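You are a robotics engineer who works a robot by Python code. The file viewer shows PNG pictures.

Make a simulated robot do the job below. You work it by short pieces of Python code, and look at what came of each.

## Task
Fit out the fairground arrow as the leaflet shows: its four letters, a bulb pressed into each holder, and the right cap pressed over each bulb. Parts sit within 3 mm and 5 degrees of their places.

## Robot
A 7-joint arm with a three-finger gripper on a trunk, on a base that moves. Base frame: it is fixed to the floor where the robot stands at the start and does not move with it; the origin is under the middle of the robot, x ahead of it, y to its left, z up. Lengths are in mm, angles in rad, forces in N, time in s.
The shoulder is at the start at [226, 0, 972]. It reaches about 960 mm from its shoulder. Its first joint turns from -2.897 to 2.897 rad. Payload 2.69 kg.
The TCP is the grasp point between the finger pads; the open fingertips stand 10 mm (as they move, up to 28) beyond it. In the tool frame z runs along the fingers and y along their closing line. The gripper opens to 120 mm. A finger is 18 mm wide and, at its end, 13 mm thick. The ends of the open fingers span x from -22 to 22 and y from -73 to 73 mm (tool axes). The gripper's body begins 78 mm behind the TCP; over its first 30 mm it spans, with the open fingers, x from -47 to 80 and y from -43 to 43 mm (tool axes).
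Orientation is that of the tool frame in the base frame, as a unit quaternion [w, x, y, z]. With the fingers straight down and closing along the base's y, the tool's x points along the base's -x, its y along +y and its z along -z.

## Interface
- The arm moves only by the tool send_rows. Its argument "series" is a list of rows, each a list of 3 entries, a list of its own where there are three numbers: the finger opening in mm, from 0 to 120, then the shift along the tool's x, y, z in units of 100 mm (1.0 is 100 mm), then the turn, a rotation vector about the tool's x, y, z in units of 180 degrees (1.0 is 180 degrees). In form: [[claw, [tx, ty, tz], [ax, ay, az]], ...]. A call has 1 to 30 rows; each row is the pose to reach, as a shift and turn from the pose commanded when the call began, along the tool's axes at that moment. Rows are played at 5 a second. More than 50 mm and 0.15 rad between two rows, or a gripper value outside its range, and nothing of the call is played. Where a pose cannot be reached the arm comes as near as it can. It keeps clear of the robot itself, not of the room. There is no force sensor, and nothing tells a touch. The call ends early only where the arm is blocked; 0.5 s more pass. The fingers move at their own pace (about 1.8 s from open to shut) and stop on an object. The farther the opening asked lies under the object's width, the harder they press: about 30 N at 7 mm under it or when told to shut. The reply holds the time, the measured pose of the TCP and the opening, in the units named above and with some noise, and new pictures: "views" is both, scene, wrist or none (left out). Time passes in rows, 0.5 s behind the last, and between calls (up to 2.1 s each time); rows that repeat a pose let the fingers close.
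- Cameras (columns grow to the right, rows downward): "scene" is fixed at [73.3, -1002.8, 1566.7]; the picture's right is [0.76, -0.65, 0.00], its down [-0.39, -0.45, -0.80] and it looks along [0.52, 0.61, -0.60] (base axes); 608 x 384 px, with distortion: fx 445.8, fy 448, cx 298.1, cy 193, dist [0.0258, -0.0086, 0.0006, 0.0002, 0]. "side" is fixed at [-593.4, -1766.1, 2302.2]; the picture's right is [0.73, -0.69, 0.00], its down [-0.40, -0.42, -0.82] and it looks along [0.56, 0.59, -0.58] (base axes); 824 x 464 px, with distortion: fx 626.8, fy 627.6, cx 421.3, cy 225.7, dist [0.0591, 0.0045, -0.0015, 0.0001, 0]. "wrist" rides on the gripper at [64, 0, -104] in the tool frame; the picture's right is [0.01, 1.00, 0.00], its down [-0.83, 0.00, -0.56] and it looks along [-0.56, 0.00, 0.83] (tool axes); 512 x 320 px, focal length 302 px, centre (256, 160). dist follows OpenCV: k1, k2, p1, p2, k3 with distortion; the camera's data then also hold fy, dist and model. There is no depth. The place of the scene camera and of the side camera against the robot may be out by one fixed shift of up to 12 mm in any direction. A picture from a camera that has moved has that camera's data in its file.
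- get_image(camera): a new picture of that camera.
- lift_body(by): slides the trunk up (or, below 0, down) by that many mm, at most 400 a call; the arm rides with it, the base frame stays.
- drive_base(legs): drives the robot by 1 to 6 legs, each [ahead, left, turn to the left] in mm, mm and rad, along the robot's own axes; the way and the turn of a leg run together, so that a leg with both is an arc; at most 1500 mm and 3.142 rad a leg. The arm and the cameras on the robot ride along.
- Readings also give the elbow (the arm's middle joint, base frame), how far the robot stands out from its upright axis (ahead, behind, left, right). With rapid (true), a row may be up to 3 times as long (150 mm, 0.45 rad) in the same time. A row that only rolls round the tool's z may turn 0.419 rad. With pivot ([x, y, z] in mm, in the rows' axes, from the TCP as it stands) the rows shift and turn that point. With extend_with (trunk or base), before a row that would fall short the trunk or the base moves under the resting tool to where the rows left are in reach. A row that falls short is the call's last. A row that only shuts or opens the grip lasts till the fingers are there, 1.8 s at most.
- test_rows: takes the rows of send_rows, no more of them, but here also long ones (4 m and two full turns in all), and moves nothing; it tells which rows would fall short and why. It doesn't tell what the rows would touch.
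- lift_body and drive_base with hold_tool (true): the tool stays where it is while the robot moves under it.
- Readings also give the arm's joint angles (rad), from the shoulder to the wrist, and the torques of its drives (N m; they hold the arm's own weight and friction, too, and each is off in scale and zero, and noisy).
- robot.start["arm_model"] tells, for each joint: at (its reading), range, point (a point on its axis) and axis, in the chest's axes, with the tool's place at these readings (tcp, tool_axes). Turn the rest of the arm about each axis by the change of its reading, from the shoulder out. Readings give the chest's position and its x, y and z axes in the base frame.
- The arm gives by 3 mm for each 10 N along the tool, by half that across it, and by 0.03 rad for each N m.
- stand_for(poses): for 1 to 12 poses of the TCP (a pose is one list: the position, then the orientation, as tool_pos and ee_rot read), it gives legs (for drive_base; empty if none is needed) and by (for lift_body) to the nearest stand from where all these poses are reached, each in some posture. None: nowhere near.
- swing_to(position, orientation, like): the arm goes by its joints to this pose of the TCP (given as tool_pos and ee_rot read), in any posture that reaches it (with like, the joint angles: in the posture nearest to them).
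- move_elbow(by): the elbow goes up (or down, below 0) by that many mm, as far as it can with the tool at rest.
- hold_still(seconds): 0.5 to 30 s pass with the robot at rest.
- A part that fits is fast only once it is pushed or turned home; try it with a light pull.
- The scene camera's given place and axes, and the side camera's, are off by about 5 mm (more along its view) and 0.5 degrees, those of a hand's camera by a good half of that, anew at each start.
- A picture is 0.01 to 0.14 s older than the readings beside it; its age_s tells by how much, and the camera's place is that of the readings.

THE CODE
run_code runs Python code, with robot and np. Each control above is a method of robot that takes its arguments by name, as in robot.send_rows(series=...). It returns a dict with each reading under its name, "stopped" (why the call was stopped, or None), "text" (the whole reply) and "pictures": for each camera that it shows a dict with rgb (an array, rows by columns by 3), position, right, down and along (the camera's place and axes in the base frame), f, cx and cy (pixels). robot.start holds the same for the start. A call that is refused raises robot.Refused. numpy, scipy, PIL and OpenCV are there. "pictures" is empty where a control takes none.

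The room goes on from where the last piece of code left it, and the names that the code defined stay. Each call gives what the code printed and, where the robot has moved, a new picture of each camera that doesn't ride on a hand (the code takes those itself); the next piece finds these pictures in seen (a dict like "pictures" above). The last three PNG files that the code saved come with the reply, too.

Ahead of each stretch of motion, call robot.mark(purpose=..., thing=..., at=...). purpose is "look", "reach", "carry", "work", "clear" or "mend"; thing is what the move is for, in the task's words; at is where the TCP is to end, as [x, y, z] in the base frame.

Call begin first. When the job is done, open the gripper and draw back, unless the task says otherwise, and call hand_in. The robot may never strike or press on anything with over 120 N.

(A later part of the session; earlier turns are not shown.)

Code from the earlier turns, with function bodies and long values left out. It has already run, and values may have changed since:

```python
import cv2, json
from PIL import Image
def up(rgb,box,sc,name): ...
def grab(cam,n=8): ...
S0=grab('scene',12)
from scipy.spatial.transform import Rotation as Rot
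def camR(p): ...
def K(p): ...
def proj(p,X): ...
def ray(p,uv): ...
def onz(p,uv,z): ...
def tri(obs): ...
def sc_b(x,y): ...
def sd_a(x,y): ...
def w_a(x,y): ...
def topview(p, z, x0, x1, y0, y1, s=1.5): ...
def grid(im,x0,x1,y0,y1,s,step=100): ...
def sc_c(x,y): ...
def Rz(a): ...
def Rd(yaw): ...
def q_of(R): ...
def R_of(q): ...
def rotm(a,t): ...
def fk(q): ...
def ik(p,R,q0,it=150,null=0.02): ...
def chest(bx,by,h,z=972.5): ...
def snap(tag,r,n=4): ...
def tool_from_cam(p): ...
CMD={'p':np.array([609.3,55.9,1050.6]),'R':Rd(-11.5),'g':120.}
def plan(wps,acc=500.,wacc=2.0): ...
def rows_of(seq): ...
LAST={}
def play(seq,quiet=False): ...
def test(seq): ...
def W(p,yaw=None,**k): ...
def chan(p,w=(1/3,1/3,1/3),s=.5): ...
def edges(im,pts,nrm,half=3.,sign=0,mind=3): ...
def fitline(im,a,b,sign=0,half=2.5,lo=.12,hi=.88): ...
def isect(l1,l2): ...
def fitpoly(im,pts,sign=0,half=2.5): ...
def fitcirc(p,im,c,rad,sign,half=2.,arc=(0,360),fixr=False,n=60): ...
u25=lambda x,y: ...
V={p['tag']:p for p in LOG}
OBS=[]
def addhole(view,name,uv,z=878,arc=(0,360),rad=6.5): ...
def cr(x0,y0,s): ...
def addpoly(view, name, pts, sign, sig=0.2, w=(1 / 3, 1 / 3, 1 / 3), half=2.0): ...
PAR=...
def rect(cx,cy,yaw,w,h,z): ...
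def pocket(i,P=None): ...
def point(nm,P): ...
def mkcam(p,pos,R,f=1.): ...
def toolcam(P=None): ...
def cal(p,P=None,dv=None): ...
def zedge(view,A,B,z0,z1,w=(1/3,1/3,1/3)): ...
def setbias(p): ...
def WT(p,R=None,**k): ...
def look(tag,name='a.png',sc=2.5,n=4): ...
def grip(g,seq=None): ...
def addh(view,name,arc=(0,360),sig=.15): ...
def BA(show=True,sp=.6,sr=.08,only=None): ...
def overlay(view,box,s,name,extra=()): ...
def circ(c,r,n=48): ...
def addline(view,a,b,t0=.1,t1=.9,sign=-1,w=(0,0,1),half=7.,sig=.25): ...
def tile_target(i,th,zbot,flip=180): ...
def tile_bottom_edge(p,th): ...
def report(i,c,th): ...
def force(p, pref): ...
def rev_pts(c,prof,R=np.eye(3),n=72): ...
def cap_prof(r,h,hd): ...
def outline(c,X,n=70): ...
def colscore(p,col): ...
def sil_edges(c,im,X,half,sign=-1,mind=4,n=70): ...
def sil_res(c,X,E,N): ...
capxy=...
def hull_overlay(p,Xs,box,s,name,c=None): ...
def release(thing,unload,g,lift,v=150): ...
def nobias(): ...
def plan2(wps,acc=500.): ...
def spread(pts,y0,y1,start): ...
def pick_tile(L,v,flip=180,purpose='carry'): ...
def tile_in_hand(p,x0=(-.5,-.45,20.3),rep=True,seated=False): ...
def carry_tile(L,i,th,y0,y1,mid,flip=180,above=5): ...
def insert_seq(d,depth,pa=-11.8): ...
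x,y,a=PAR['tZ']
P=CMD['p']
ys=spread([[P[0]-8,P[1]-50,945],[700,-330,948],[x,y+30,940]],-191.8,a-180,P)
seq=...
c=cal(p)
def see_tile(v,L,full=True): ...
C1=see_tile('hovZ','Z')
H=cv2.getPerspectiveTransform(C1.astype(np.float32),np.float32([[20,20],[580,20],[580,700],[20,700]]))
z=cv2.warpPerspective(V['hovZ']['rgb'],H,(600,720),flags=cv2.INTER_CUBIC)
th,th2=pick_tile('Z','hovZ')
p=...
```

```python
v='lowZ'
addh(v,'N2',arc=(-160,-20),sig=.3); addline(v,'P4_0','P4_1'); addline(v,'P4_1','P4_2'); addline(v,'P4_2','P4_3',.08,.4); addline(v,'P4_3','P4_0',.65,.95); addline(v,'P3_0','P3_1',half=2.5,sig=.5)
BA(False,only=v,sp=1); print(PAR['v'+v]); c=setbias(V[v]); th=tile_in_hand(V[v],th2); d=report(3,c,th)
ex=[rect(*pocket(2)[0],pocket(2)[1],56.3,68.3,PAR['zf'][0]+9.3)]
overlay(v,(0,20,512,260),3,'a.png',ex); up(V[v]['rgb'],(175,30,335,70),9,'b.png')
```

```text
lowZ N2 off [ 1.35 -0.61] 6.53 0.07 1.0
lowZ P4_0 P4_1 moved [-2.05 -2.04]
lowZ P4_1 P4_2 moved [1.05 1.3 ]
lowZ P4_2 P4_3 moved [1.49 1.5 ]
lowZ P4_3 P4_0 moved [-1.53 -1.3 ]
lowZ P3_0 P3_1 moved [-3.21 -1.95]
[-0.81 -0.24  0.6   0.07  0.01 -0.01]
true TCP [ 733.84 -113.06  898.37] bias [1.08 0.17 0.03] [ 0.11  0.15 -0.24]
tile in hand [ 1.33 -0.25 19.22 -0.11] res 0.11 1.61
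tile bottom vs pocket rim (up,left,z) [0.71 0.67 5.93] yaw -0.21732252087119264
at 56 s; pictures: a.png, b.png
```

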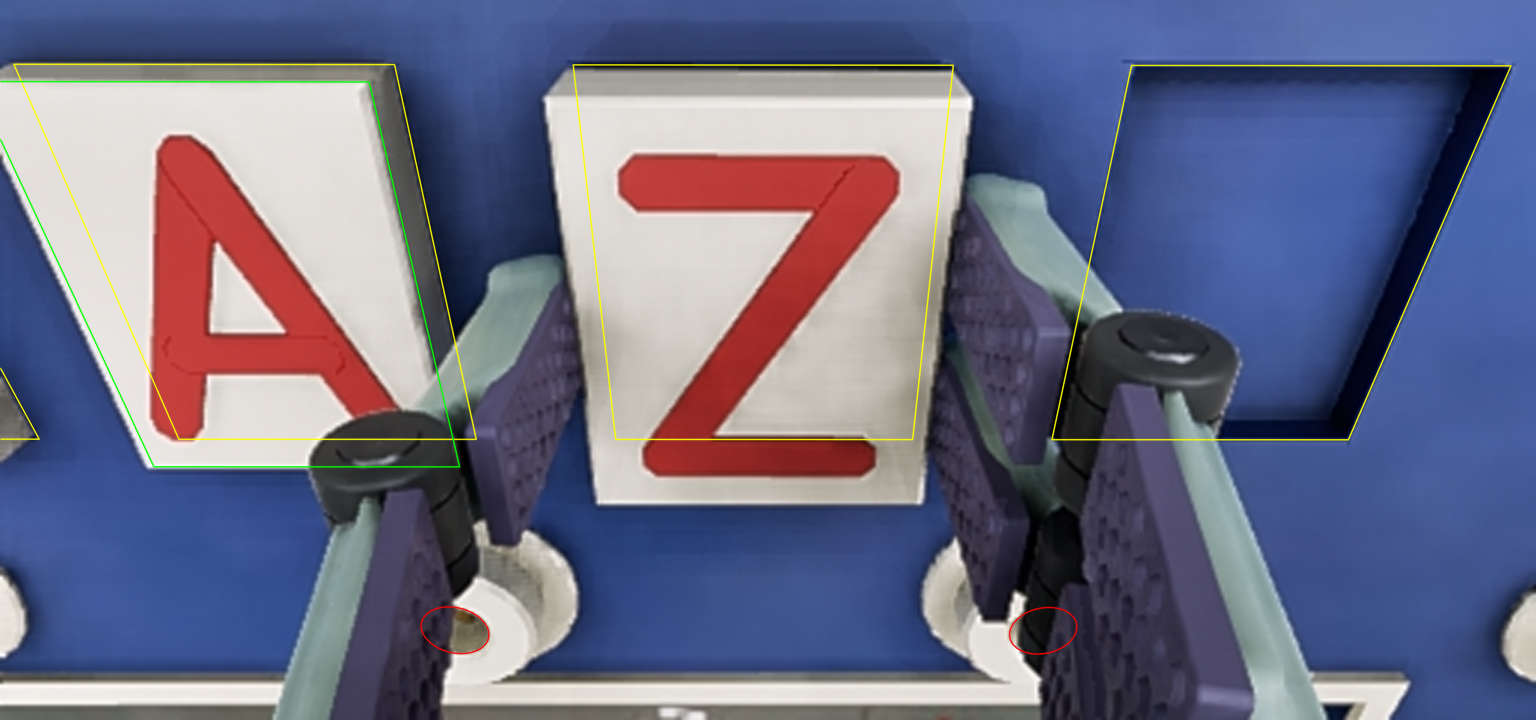

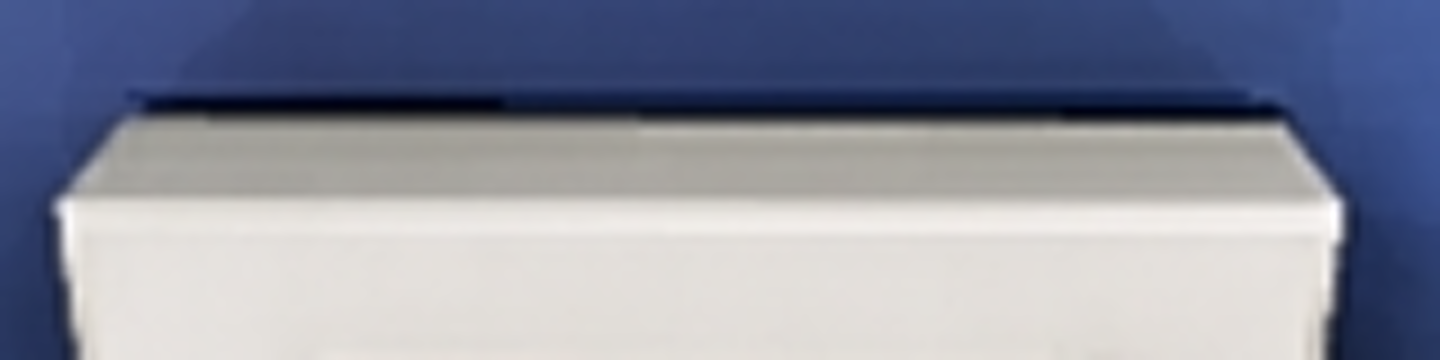

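```python
r=play(insert_seq(d-[.2,.15,0],7.2)); p=look('inZ',None); v='inZ'
addline(v,'P4_0','P4_1',.1,.7); addline(v,'P4_1','P4_2',.3,.9); addline(v,'P4_2','P4_3',.08,.4); addline(v,'P4_3','P4_0',.65,.95)
BA(False,only=v,sp=1); c=setbias(p); th2=tile_in_hand(p,th[:3],seated=True); report(3,c,th); overlay(v,(0,20,512,260),3,'a.png',ex); print(force(p,V['lowZ']))
```

```text
t 57.7 rows 4 pos [733.8, -114.2, 887.3] err [ 1.64 -0.56  2.09] [-0.14 -0.22 -0.08] g 55.9 q [ 0.81  1.87 -1.24  2.26 -1.14  1.62  1.52] tq [ 0.17 11.14  7.35 -2.71 -0.16 -0.37 -0.14] elb [611.8, -451.7, 1091.5] cz 972.0
inZ P4_0 P4_1 moved [-1.23 -1.1 ]
inZ P4_1 P4_2 moved [0.75 0.88]
inZ P4_2 P4_3 moved [0.8 0.8]
inZ P4_3 P4_0 moved [-1.19 -0.97]
true TCP [ 732.39 -113.61  887.5 ] bias [0.23 0.03 2.29] [ 0.04 -0.21 -0.31]
tile in hand [ 1.51 -0.24 19.09 -0.15] res 0.12 1.69
tile bottom vs pocket rim (up,left,z) [-0.38 -0.17 -4.93] yaw -0.2905342473084147
[ 0.49 -0.69  5.59]
at 58 s; pictures: scene, side, a.png
```

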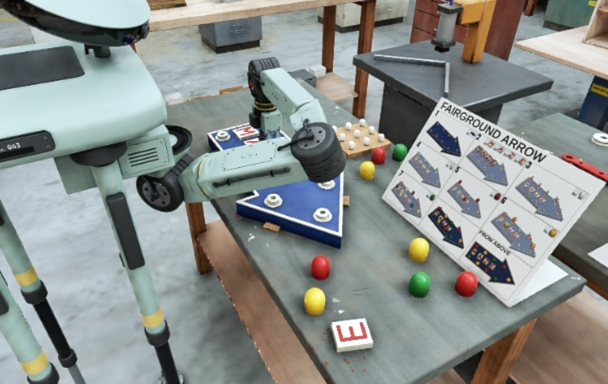

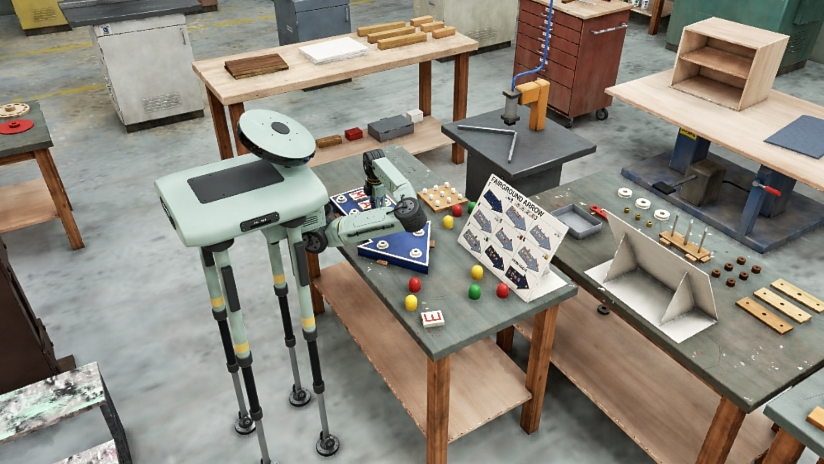

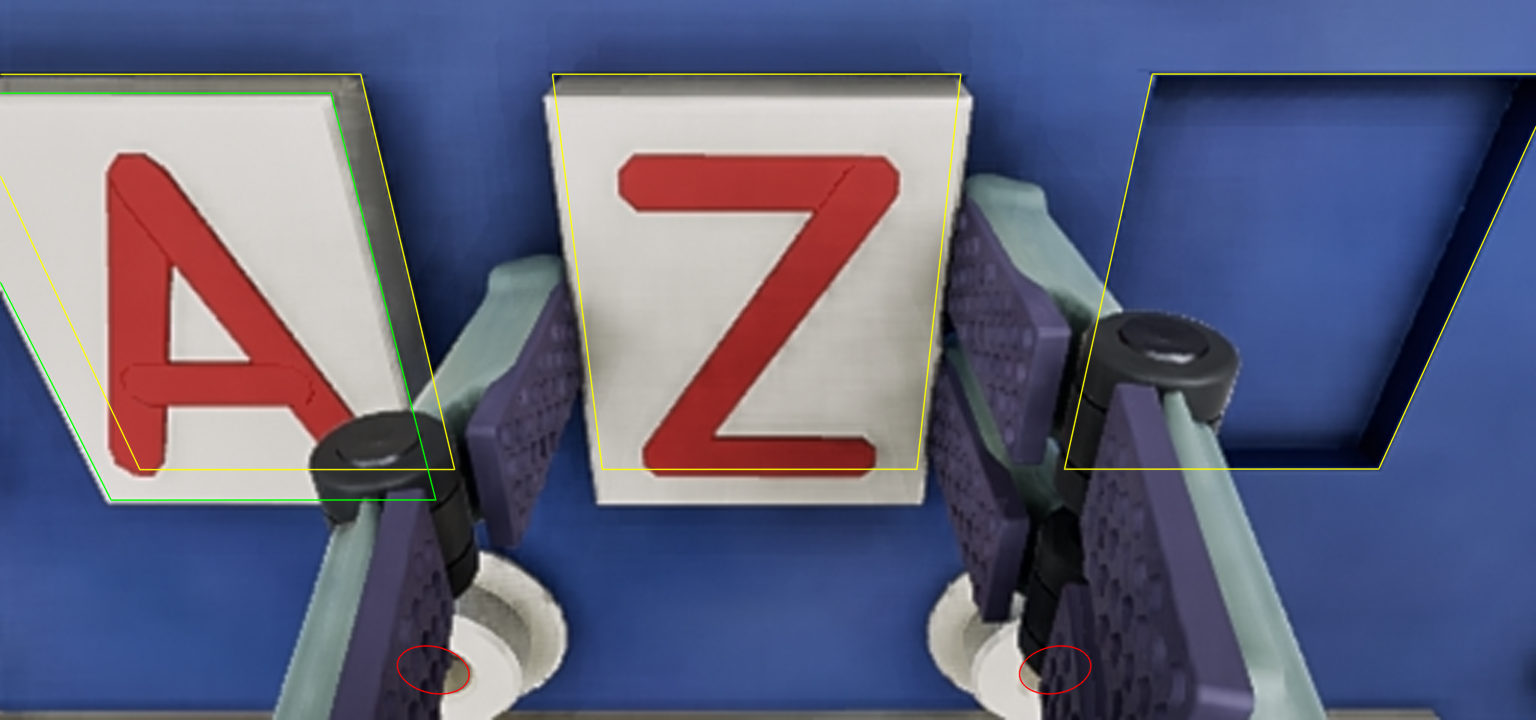

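```python
release('letter Z',2.3,68,35); p=look('relZ','a.png',2)
x,y,a=PAR['tE']; nobias()
robot.mark(purpose='reach',thing='letter E',at=[float(x),float(y),854])
P=CMD['p']; pts=[[P[0]-10,P[1]-50,943],[660,-420,945],[x+18,y+26,940]]; ys=spread(pts,-191.8,a-360,P)
seq=plan([W(pts[0],ys[0],r=40),W(pts[1],ys[1],r=130),W(pts[2],ys[2],g=70,r=40),W([x,y,905])])
t=robot.test_rows(series=rows_of(seq+[(np.array([x,y,854.]),seq[-1][1],70)])); print(t['text'])
if 'every row' in t['text']:
    r=play(seq); p=look('hovE','b.png'); see_tile('hovE','E')
```

```text
t 59.4 rows 5 pos [732.3, -113.9, 921.8] err [ 0.14 -0.26 -0.71] [-0.04 -0.34 -0.08] g 68.1 q [ 0.82  1.91 -1.16  2.21 -1.06  1.67  1.5 ] tq [-0.76 12.81  8.42 -4.63  0.04  0.15 -0.05] elb [605.6, -445.6, 1102.8] cz 971.9
every row is in reach
t 63.1 rows 16 pos [498.3, -673.0, 905.0] err [-0.57 -0.76  0.  ] [0.   0.   0.06] g 68.9 q [ 2.05  1.8  -1.34  1.69 -1.31  1.77  0.05] tq [-0.22 18.6  10.96 -1.94 -0.18 -0.11  0.03] elb [208.7, -471.0, 1058.1] cz 971.5
corners moved [-1.87 -1.85 -2.17 -1.79 -2.74 -2.2  -2.33 -2.37]
res 0.1 [ 499.44 -672.17  147.92] [835.08] [-1.09 -0.46  0.26 -0.    0.03 -0.01]
at 63 s; pictures: scene, side, a.png, b.png
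```

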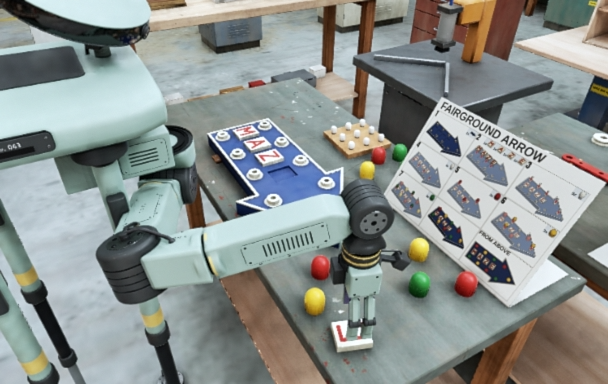

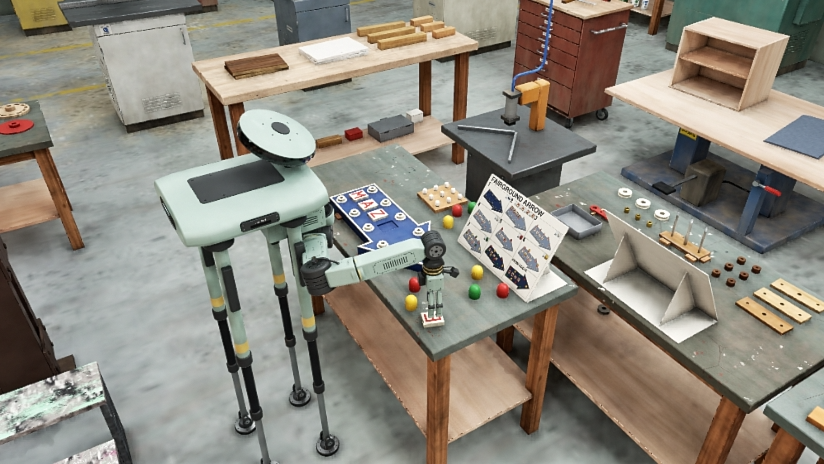

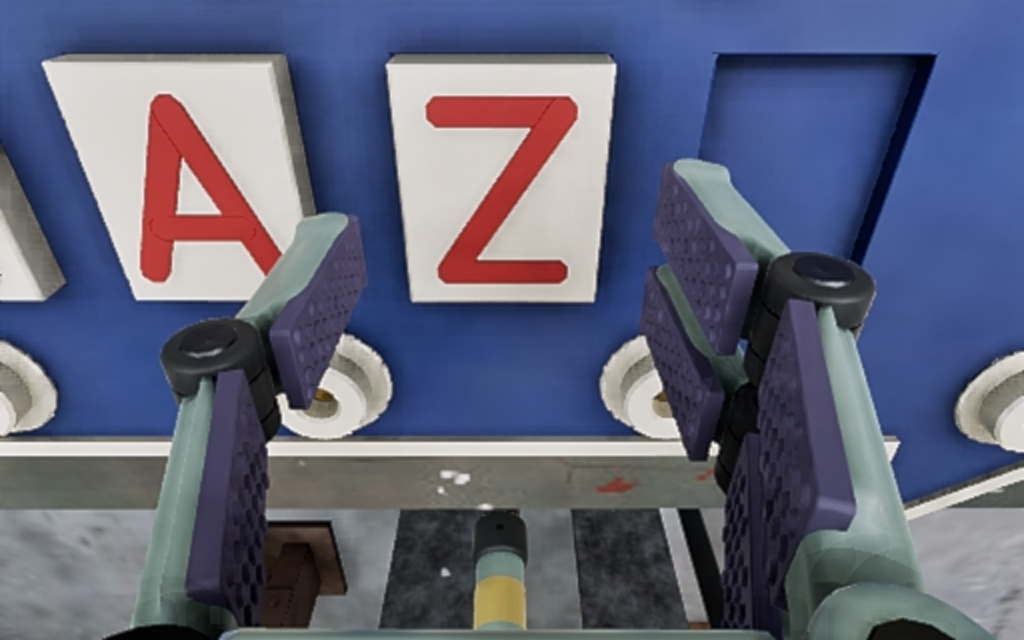

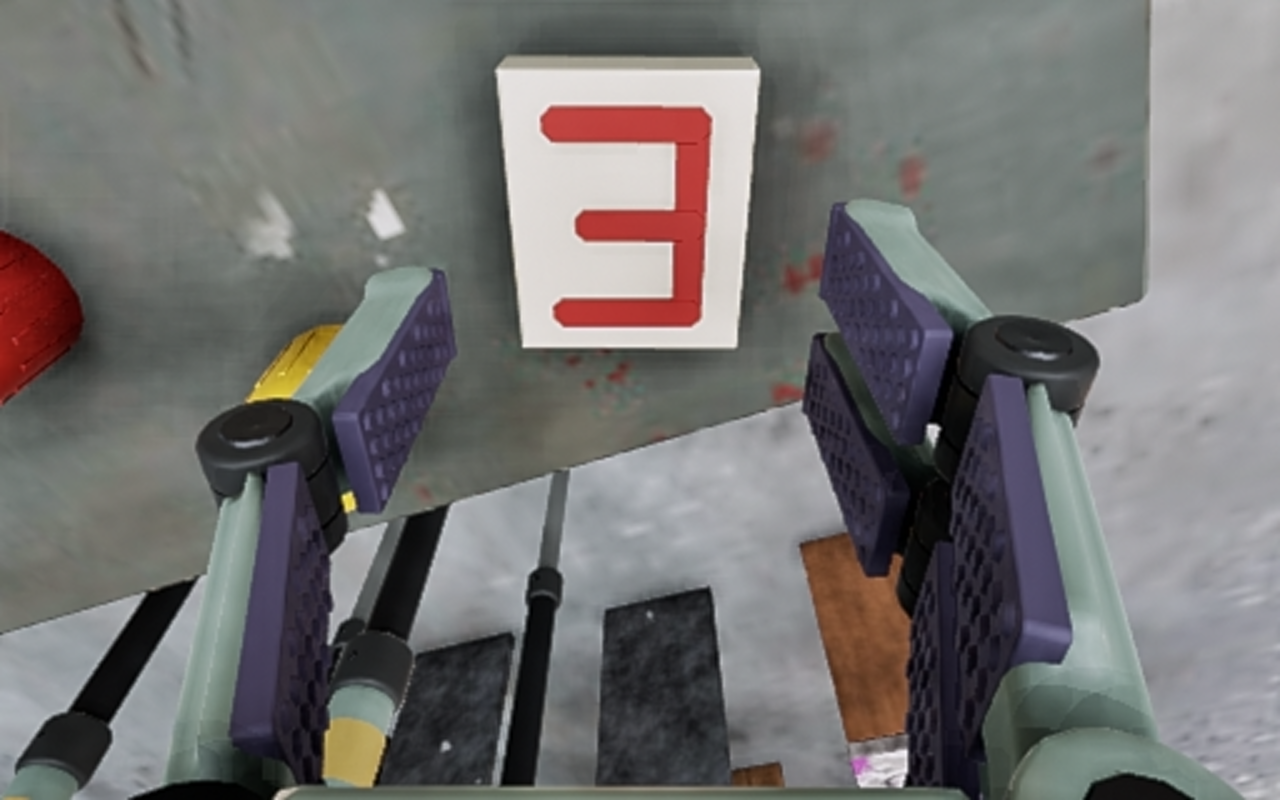

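```python
th,th2=pick_tile('E','hovE',flip=360)
if 54<LAST['r']['grip_width']<58:
    p=carry_tile('E',4,th2,-212.1,-11.8,[[650,-450,945]],flip=0)
```

```text
true TCP [ 497.69 -672.78  905.87] bias [-1.18 -0.54  0.87] [ 0.02  0.02 -0.14]
t 65.2 rows 5 pos [502.4, -673.2, 854.2] err [ 1.78 -1.57  0.39] [-0.09  0.05 -0.11] g 56.1 q [ 2.05  1.74 -1.41  1.75 -1.38  1.7   0.08] tq [-0.32 17.79 10.92 -1.42 -0.1  -0.01 -0.04] elb [201.2, -473.6, 1034.1] cz 971.5
tile in hand [-1.61 -0.24 19.26 -0.08] res 0.11 1.37
t 66.4 rows 4 pos [501.4, -670.6, 910.6] err [0.78 1.03 0.6 ] [-0.09  0.05 -0.11] g 56.1 q [ 2.05  1.81 -1.33  1.69 -1.3   1.77  0.06] tq [-0.52 18.33 10.35 -2.69 -0.08  0.05 -0.03] elb [209.4, -473.0, 1064.9] cz 971.5
tile in hand [-1.56 -0.23 19.33 -0.06] res 0.13 1.83
29 would fall short: row 25, 26, 27, 28, 29 (row 25: the arm would meet the robot's body; short by 5.0 mm and 1.449 rad; another posture of the arm reaches the last pose; with extend_with the robot looks for a place from which the rows are in reach)
t 72.6 rows 29 pos [715.5, -193.7, 897.6] err [-0.15  1.35 -0.76] [-0.13 -0.1  -0.25] g 56.1 q [ 1.07  1.81 -1.16  2.32 -1.12  1.7  -1.8 ] tq [ 0.06 12.4   8.8  -3.97  0.   -0.06  0.05] elb [533.1, -502.1, 1074.7] cz 974.8
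at 73 s; pictures: scene, side, a.png
```

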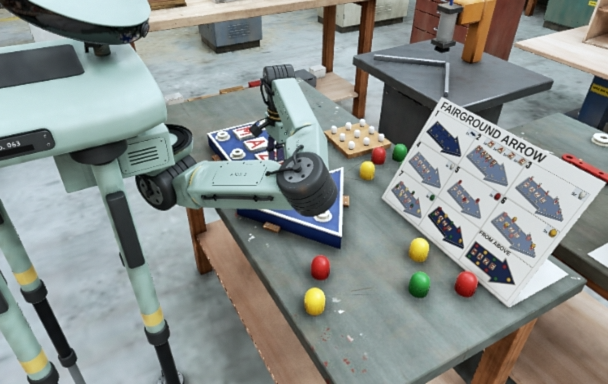

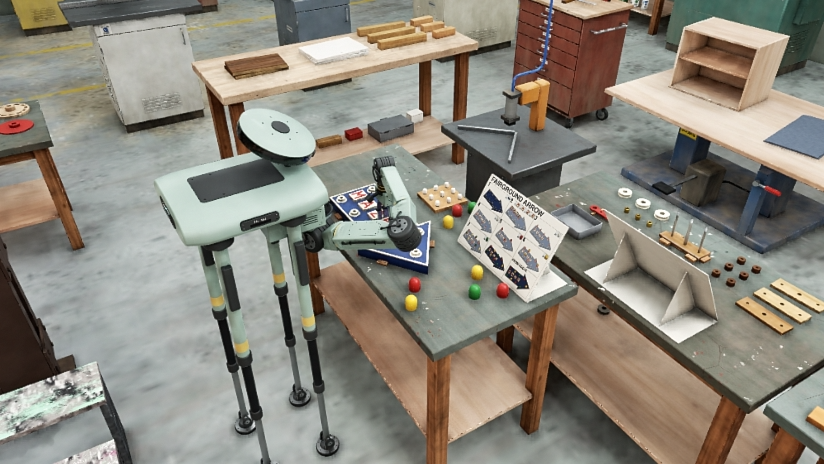

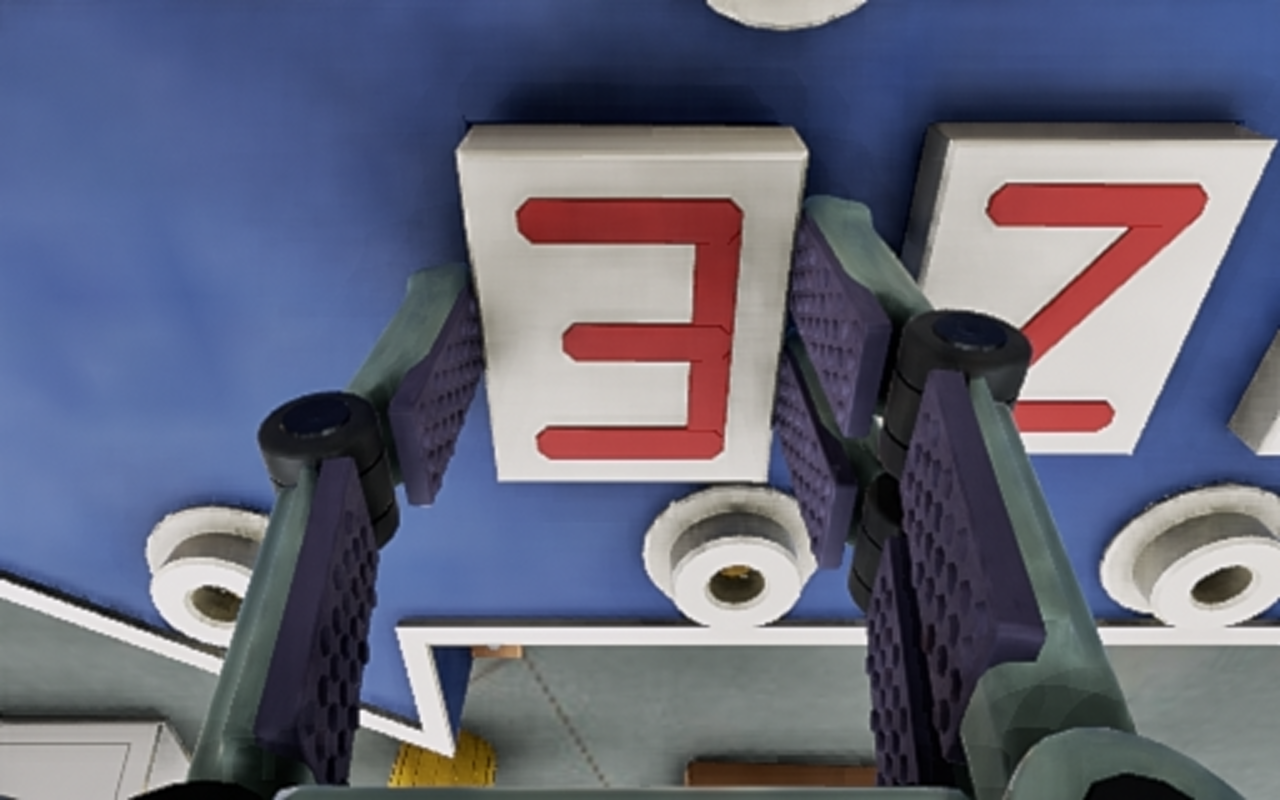

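```python
v='lowE'
addh(v,'F3'); addh(v,'F2'); addh(v,'F4',arc=(-180,-20),sig=.3); addline(v,'P4_2','P4_3',half=3,sig=.6)
BA(False,only=v,sp=1); print(PAR['v'+v]); c=setbias(V[v]); th=tile_in_hand(V[v],th2); d=report(4,c,th)
ex=[rect(*pocket(3)[0],pocket(3)[1],56.3,68.3,PAR['zf'][0]+9.6)]
overlay(v,(50,20,512,260),3,'a.png',ex); up(V[v]['rgb'],(175,35,335,75),9,'b.png')
```

```text
lowE F3 off [ 0.65 -1.48] 6.81 0.09 1.0
lowE F2 off [ 0.52 -1.53] 6.68 0.2 1.0
lowE F4 off [ 0.69 -1.97] 6.92 0.05 1.0
lowE P4_2 P4_3 moved [0.74 1.45]
[-0.34  1.4  -0.23  0.08 -0.    0.05]
true TCP [ 715.3  -193.48  897.81] bias [-0.35  1.58 -0.55] [-0.14 -0.27 -0.29]
tile in hand [-1.61 -0.29 19.2  -0.07] res 0.2 1.9
tile bottom vs pocket rim (up,left,z) [-0.69  1.61  5.39] yaw -0.2765205998028364
at 73 s; pictures: a.png, b.png
```

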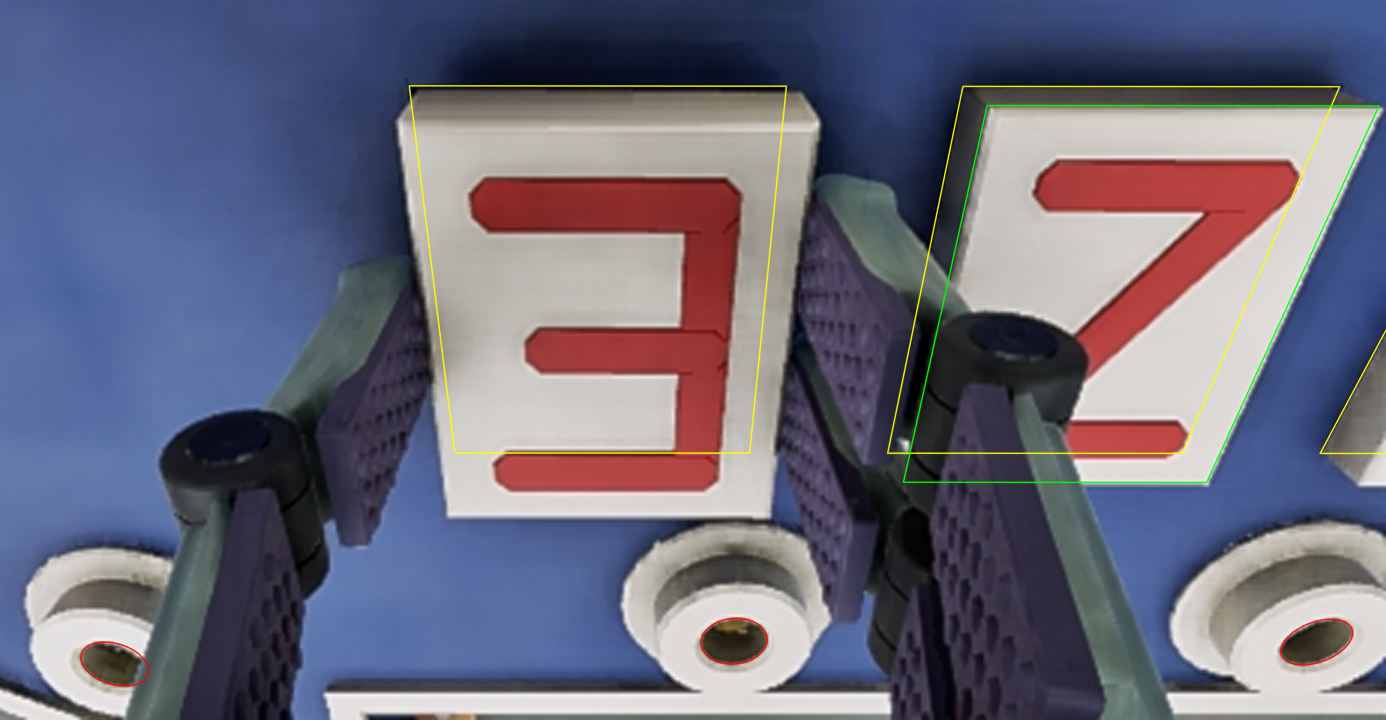

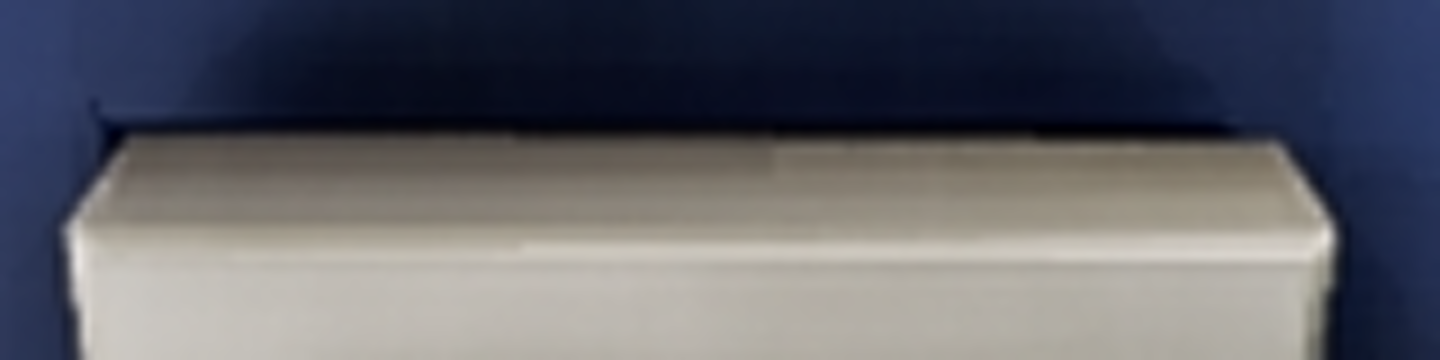

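```python
d2=d-[-.1,0,0]
r=play(insert_seq(d2,7.4)); p=look('inE',None); v='inE'
addh(v,'F3'); addh(v,'F2',arc=(-40,200),sig=.3)
BA(False,only=v,sp=1); c=setbias(p); th2=tile_in_hand(p,th[:3],seated=True); report(4,c,th); overlay(v,(50,20,512,280),3,'a.png',ex); print(force(p,V['lowE']))
```

```text
t 73.7 rows 4 pos [717.9, -196.9, 887.0] err [ 2.   -0.15  1.42] [ 0.09 -0.24 -0.12] g 56.1 q [ 1.07  1.79 -1.19  2.33 -1.15  1.68 -1.81] tq [ 0.55 11.46  6.09 -2.62  0.18  0.69 -0.11] elb [531.3, -506.2, 1066.3] cz 974.9
inE F3 off [ 0.7  -1.47] 6.74 0.09 1.0
inE F2 off [ 0.58 -2.4 ] 6.45 0.08 0.55
true TCP [ 715.57 -195.54  887.56] bias [-0.33  1.21  1.98] [-0.04 -0.22 -0.32]
tile in hand [-1.62 -0.27 19.2  -0.04] res 0.19 1.92
tile bottom vs pocket rim (up,left,z) [-0.05 -0.3  -4.87] yaw -0.3049457637392834
[1.47 1.83 8.3 ]
at 74 s; pictures: scene, side, a.png
```

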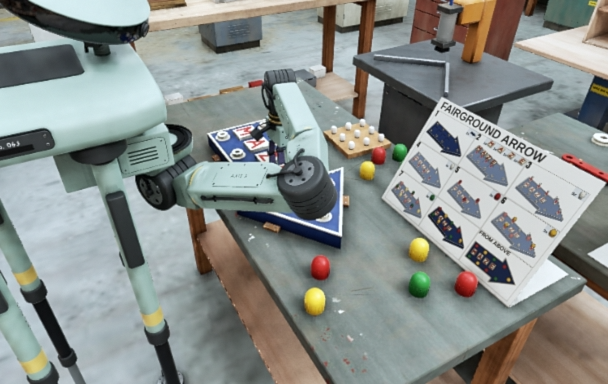

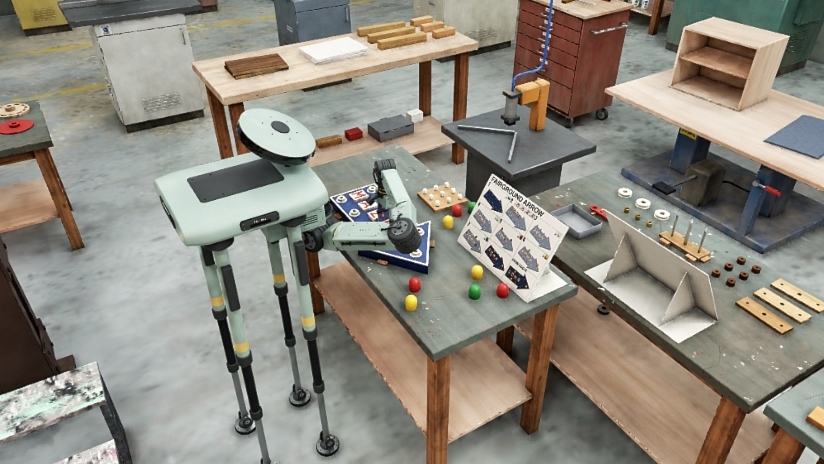

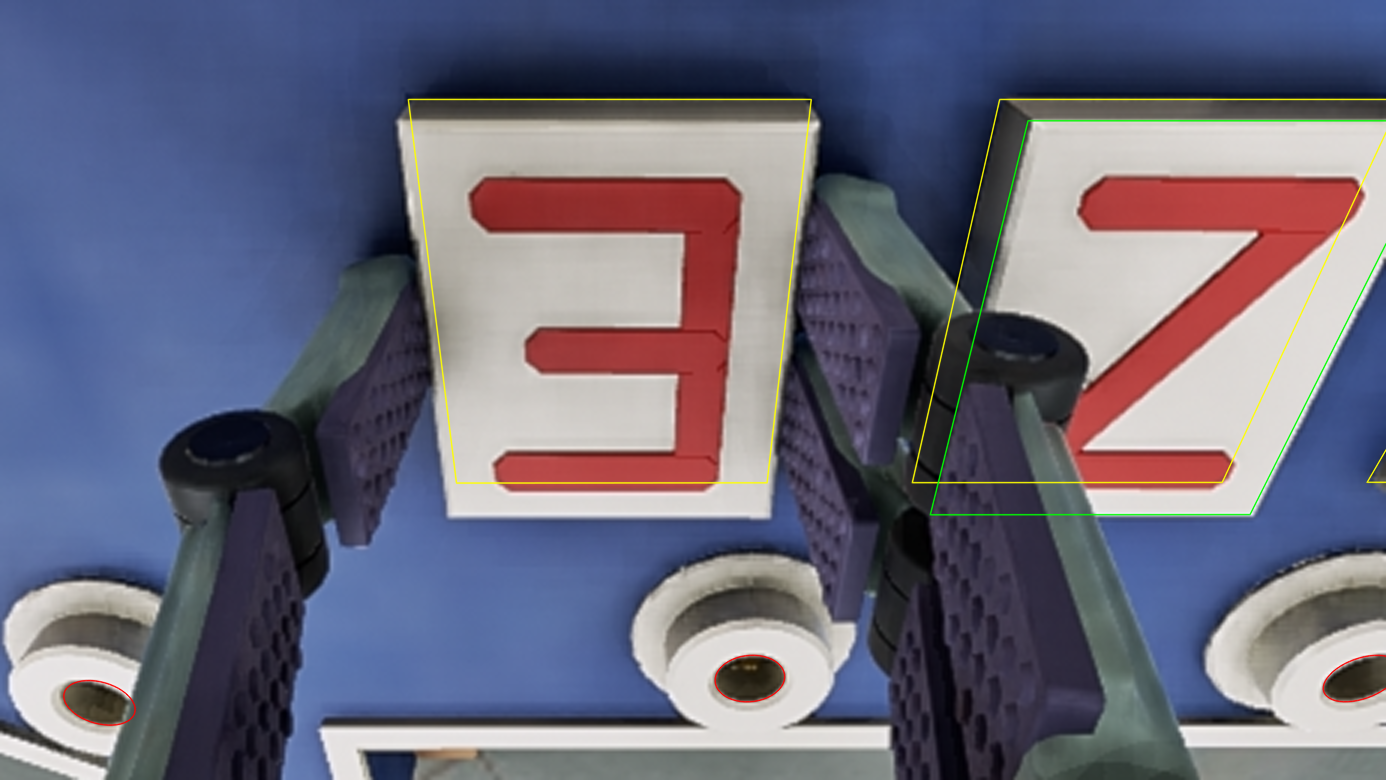

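```python
release('letter E',2.3,66,45); p=look('relE','a.png',2)
BA(False,sp=.8)
cs=cal(S0); ca=cal(V['afterdrive'])
for a,b in [((718,147),(535,748)),((762,185),(456,745)),((808,227),(376,742))]: print(tri([(cs,sc_b(*a)),(ca,u25(*b))]))
up(V['afterdrive']['rgb'],(55,255,245,320),8,'b.png'); up(S0['rgb'],(315,112,415,185),12,'c.png')
for k in ('zt','zf','ztile','mt','mr'): print(k,PAR[k])
```

```text
t 75.4 rows 5 pos [716.4, -197.0, 933.9] err [ 0.5  -0.25  1.02] [-0.01 -0.11 -0.12] g 65.7 q [ 1.07  1.85 -1.08  2.26 -1.04  1.74 -1.83] tq [ 0.27 12.83  8.47 -4.84  0.04 -0.01 -0.07] elb [528.7, -498.1, 1088.6] cz 972.9
(array([1014.53,  -97.07,  850.43]), [array([ 0.1, -0.2]), array([-0.1, -0.5])])
(array([1001.55, -150.42,  849.69]), [array([ 0.1, -0.2]), array([-0. , -0.3])])
(array([ 988.02, -204.25,  848.6 ]), [array([ 0.1, -0.3]), array([-0. , -0.5])])
zt [871.6]
zf [858.44]
ztile [835.32]
mt [2.51 0.58 0.01]
mr [-0.05  0.02  0.02]
at 75 s; pictures: scene, side, a.png, b.png, c.png
```

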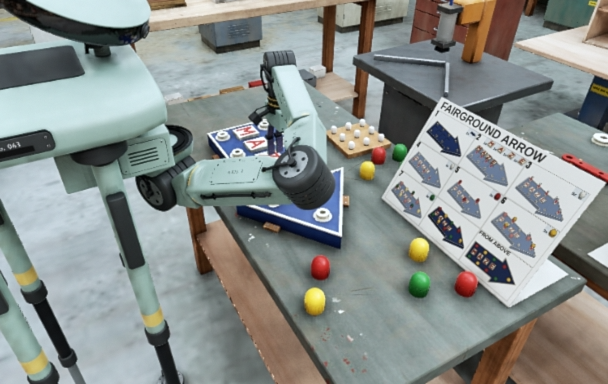

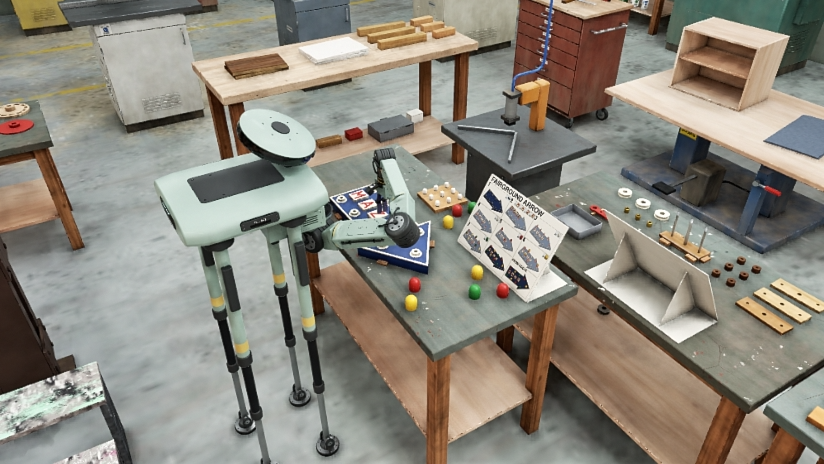

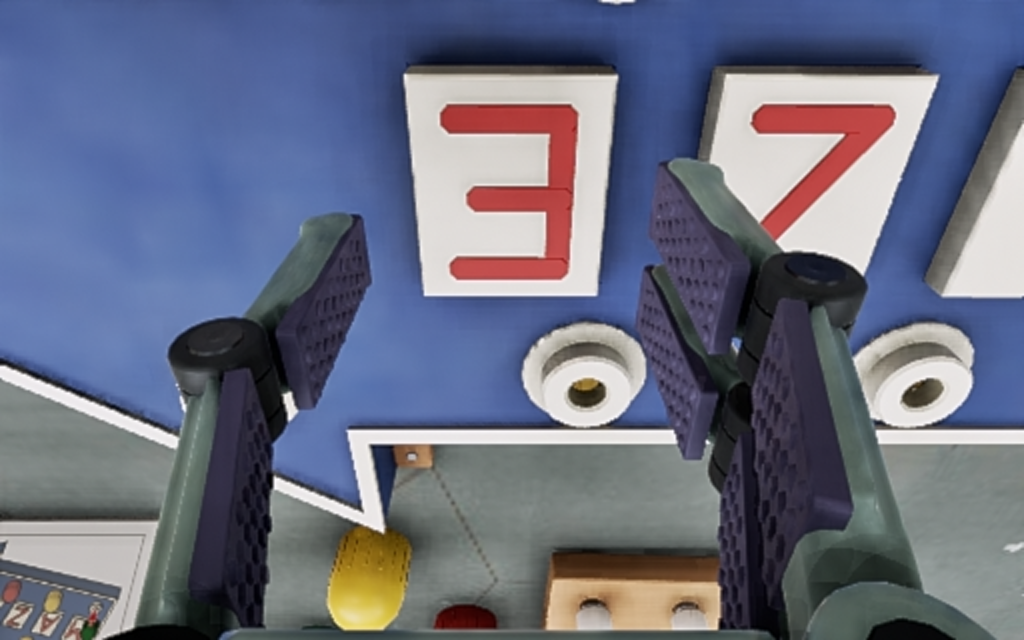

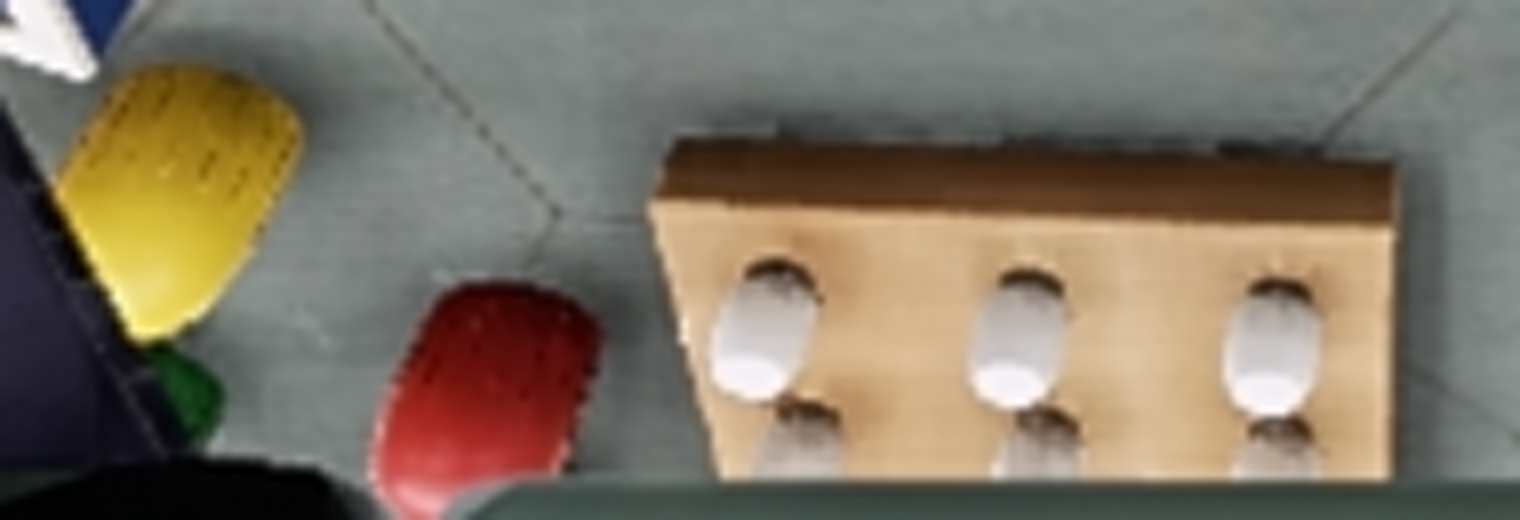

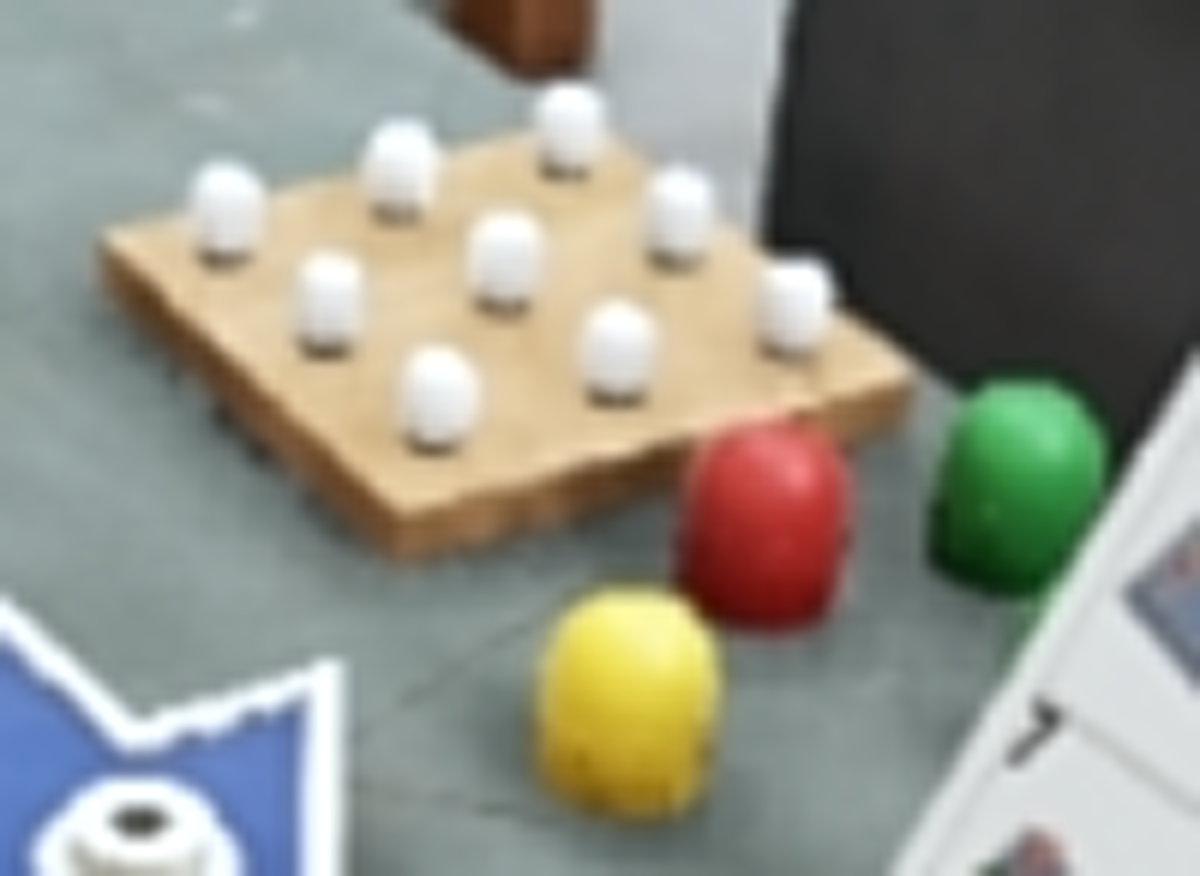

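```python
fc_=cr(315,112,12); cs=cal(S0)
bp={'f1':(227,207),'f2':(329,298),'f3':(438,395),'m1':(402,165),'m2':(507,257),'m3':(619,347),'b1':(570,125),'b2':(679,211),'b3':(796,303)}
BULB={k:onz(cs,fc_(*v),850)[0][:2] for k,v in bp.items()}; print(BULB)
ZT=PAR['ztile'][0]-15.6
c=cal(V['relA']); e=onz(c,[(100,255),(400,255)],ZT); print('edge',e)
r=LAST['r']; print(r['robot x, y, heading'],r['chest position'])
rb=np.array([179.6,-135.5]); dd=(e[1]-e[0])[:2]; nn=np.array([-dd[1],dd[0]]); nn/=np.linalg.norm(nn); nn*=np.sign(nn[0]); print('normal',nn,'edge distance',(e[0][:2]-rb)@nn)
def wd(tgt,fw,lf,z):
    sh=rb+Rz(-11.45)[:2,:2]@[226+fw,lf]; return np.linalg.norm(np.r_[tgt[:2],tgt[2]+235.4]-np.r_[sh,z])
T={'b1':[*BULB['b1'],866],'b1up':[*BULB['b1'],915],'b3up':[*BULB['b3'],915],'m1up':[*BULB['m1'],915],'g2':[*capxy['g2'],852],'g2up':[*capxy['g2'],925],'r2up':[*capxy['r2'],925],'N3':[*PAR['hN3'],895],'N4':[*PAR['hN4'],895]}
for fw,lf,z in [(0,0,972),(0,0,1030),(25,0,972),(25,0,1000),(25,0,1030),(25,30,1000),(30,20,972)]:
    print(fw,lf,z,{k:round(wd(np.array(v),fw,lf,z)) for k,v in T.items()})
def tst(pts,R):
    print(robot.test_rows(series=rows_of([(np.array(p,float),R,40) for p in pts]))['text'])
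tst([[900,-150,940],[*BULB['b1'],915],[*BULB['b1'],866]],Rd(-14)); tst([[900,-150,940],[*BULB['b3'],915],[*BULB['b3'],866]],Rd(-14)); tst([[900,-150,940],[*BULB['m1'],915],[*BULB['m1'],866]],Rd(-14)); tst([[900,-150,940],[*capxy['g2'],925],[*capxy['g2'],852]],Rd(-14))
```

```text
{'f1': array([1015.5,  -96.9]), 'f2': array([1001.21, -150.24]), 'f3': array([ 986.85, -204.04]), 'm1': array([1069.12, -111.39]), 'm2': array([1053.38, -165.9 ]), 'm3': array([1040.64, -217.97]), 'b1': array([1121.74, -125.79]), 'b2': array([1107.68, -179.02]), 'b3': array([1093.5, -233. ])}
edge [[ 597.65  164.93  819.72]
 [ 534.82 -140.89  819.72]]
[179.7, -135.6, -0.199] [302.6, -160.8, 972.9]
normal [ 0.98 -0.2 ] edge distance 349.03483075397133
0 0 972 {'b1': 734, 'b1up': 744, 'b3up': 717, 'm1up': 695, 'g2': 706, 'g2up': 721, 'r2up': 702, 'N3': 297, 'N4': 287}
0 0 1030 {'b1': 726, 'b1up': 733, 'b3up': 705, 'm1up': 682, 'g2': 698, 'g2up': 708, 'r2up': 689, 'N3': 271, 'N4': 260}
25 0 972 {'b1': 711, 'b1up': 721, 'b3up': 693, 'm1up': 672, 'g2': 681, 'g2up': 697, 'r2up': 685, 'N3': 277, 'N4': 267}
25 0 1000 {'b1': 706, 'b1up': 715, 'b3up': 686, 'm1up': 665, 'g2': 677, 'g2up': 690, 'r2up': 678, 'N3': 262, 'N4': 252}
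25 0 1030 {'b1': 702, 'b1up': 709, 'b3up': 680, 'm1up': 659, 'g2': 674, 'g2up': 684, 'r2up': 672, 'N3': 249, 'N4': 238}
25 30 1000 {'b1': 698, 'b1up': 707, 'b3up': 683, 'm1up': 657, 'g2': 677, 'g2up': 691, 'r2up': 700, 'N3': 256, 'N4': 260}
30 20 972 {'b1': 701, 'b1up': 711, 'b3up': 686, 'm1up': 662, 'g2': 676, 'g2up': 692, 'r2up': 696, 'N3': 269, 'N4': 268}
would fall short: row 2, 3 (row 2: the arm is stretched; short by 24.0 mm and 0.0 rad; no clear posture reaches the last pose from here; it does with the base 100.0 mm ahead and 0.0 to the left; it does with the tool turned by [0.262, -0.454, 0.0] rad about the base axes; with extend_with the robot looks for a place from which the rows are in reach)
every row is in reach
every row is in reach
every row is in reach
at 75 s; pictures: scene, side
```

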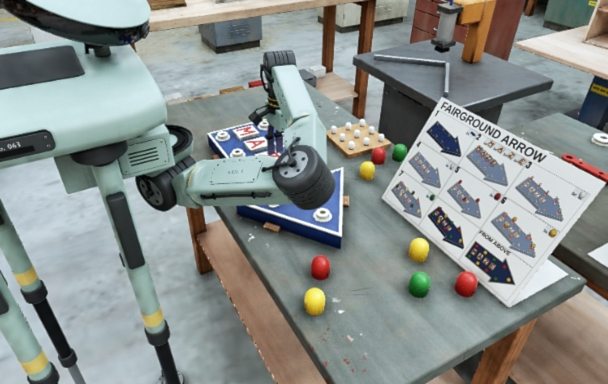

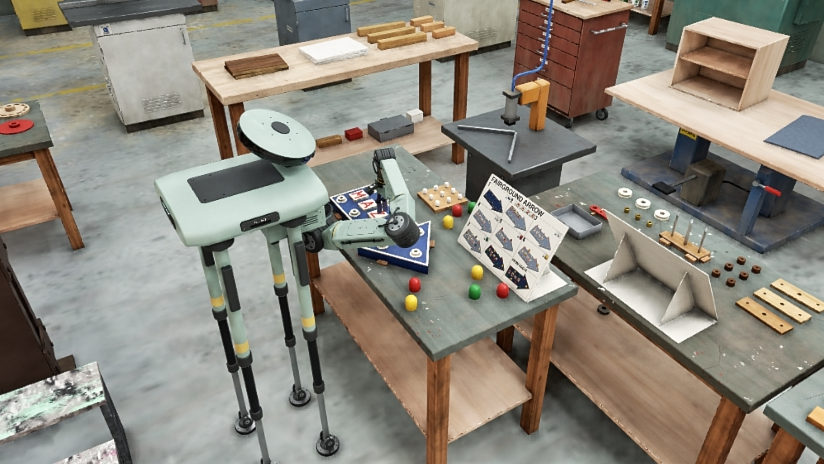

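```python
def go(seq,extra=()):
    s=list(seq)+list(extra); k=int(np.ceil(len(s)/30)); s=s[::-1][::k][::-1]
    t=robot.test_rows(series=rows_of(s))['text']
    if 'every row' not in t: raise RuntimeError('not played: '+t)
    return play(seq)
x,y=BULB['b3']
robot.mark(purpose='reach',thing='bulb',at=[float(x),float(y),869])
p0=cal(V['relE']); r0=LAST['r']
r=robot.drive_base(legs=[[26,20,0]]); LAST['r']=r; print(r['text'])
p=look('step','a.png',2); addh('step','F3'); addh('step','F2'); BA(False,only='step',sp=1); c=cal(p); print(c['TP']-p0['TP'],np.array(r['tool_pos'])-r0['tool_pos'],np.degrees(Rot.from_matrix(c['TR']@p0['TR'].T).as_rotvec()))
```

```text
clock: 76.6
tool_pos: [745.3, -183.6, 933.2]
ee_rot: [0.001, 0.104, 0.995, 0.0]
grip_width: 65.7
joint angles: [1.073, 1.852, -1.08, 2.26, -1.038, 1.744, -1.829]
joint torques: [-0.71, 11.84, 7.93, -4.89, -0.15, -0.06, -0.08]
elbow: [559.8, -482.7, 1086.8]
trunk travel left (down, up): [-550.0, 63.0]
robot x, y, heading: [208.1, -121.4, -0.203]
stands out: [585.0, 306.0, 306.0, 348.0]
chest position: [331.8, -145.2, 973.1]
chest axes: [[0.9797, -0.2005, 0.0002], [0.2005, 0.9797, 0.0001], [-0.0002, -0.0001, 1.0]]
step F3 off [ 0.41 -1.12] 6.93 0.07 1.0
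step F2 off [ 0.13 -0.8 ] 6.85 0.08 1.0
[30.25 17.1  -0.44] [28.9 13.4 -0.7] [ 0.1   0.06 -0.09]
at 77 s; pictures: scene, side, a.png
```

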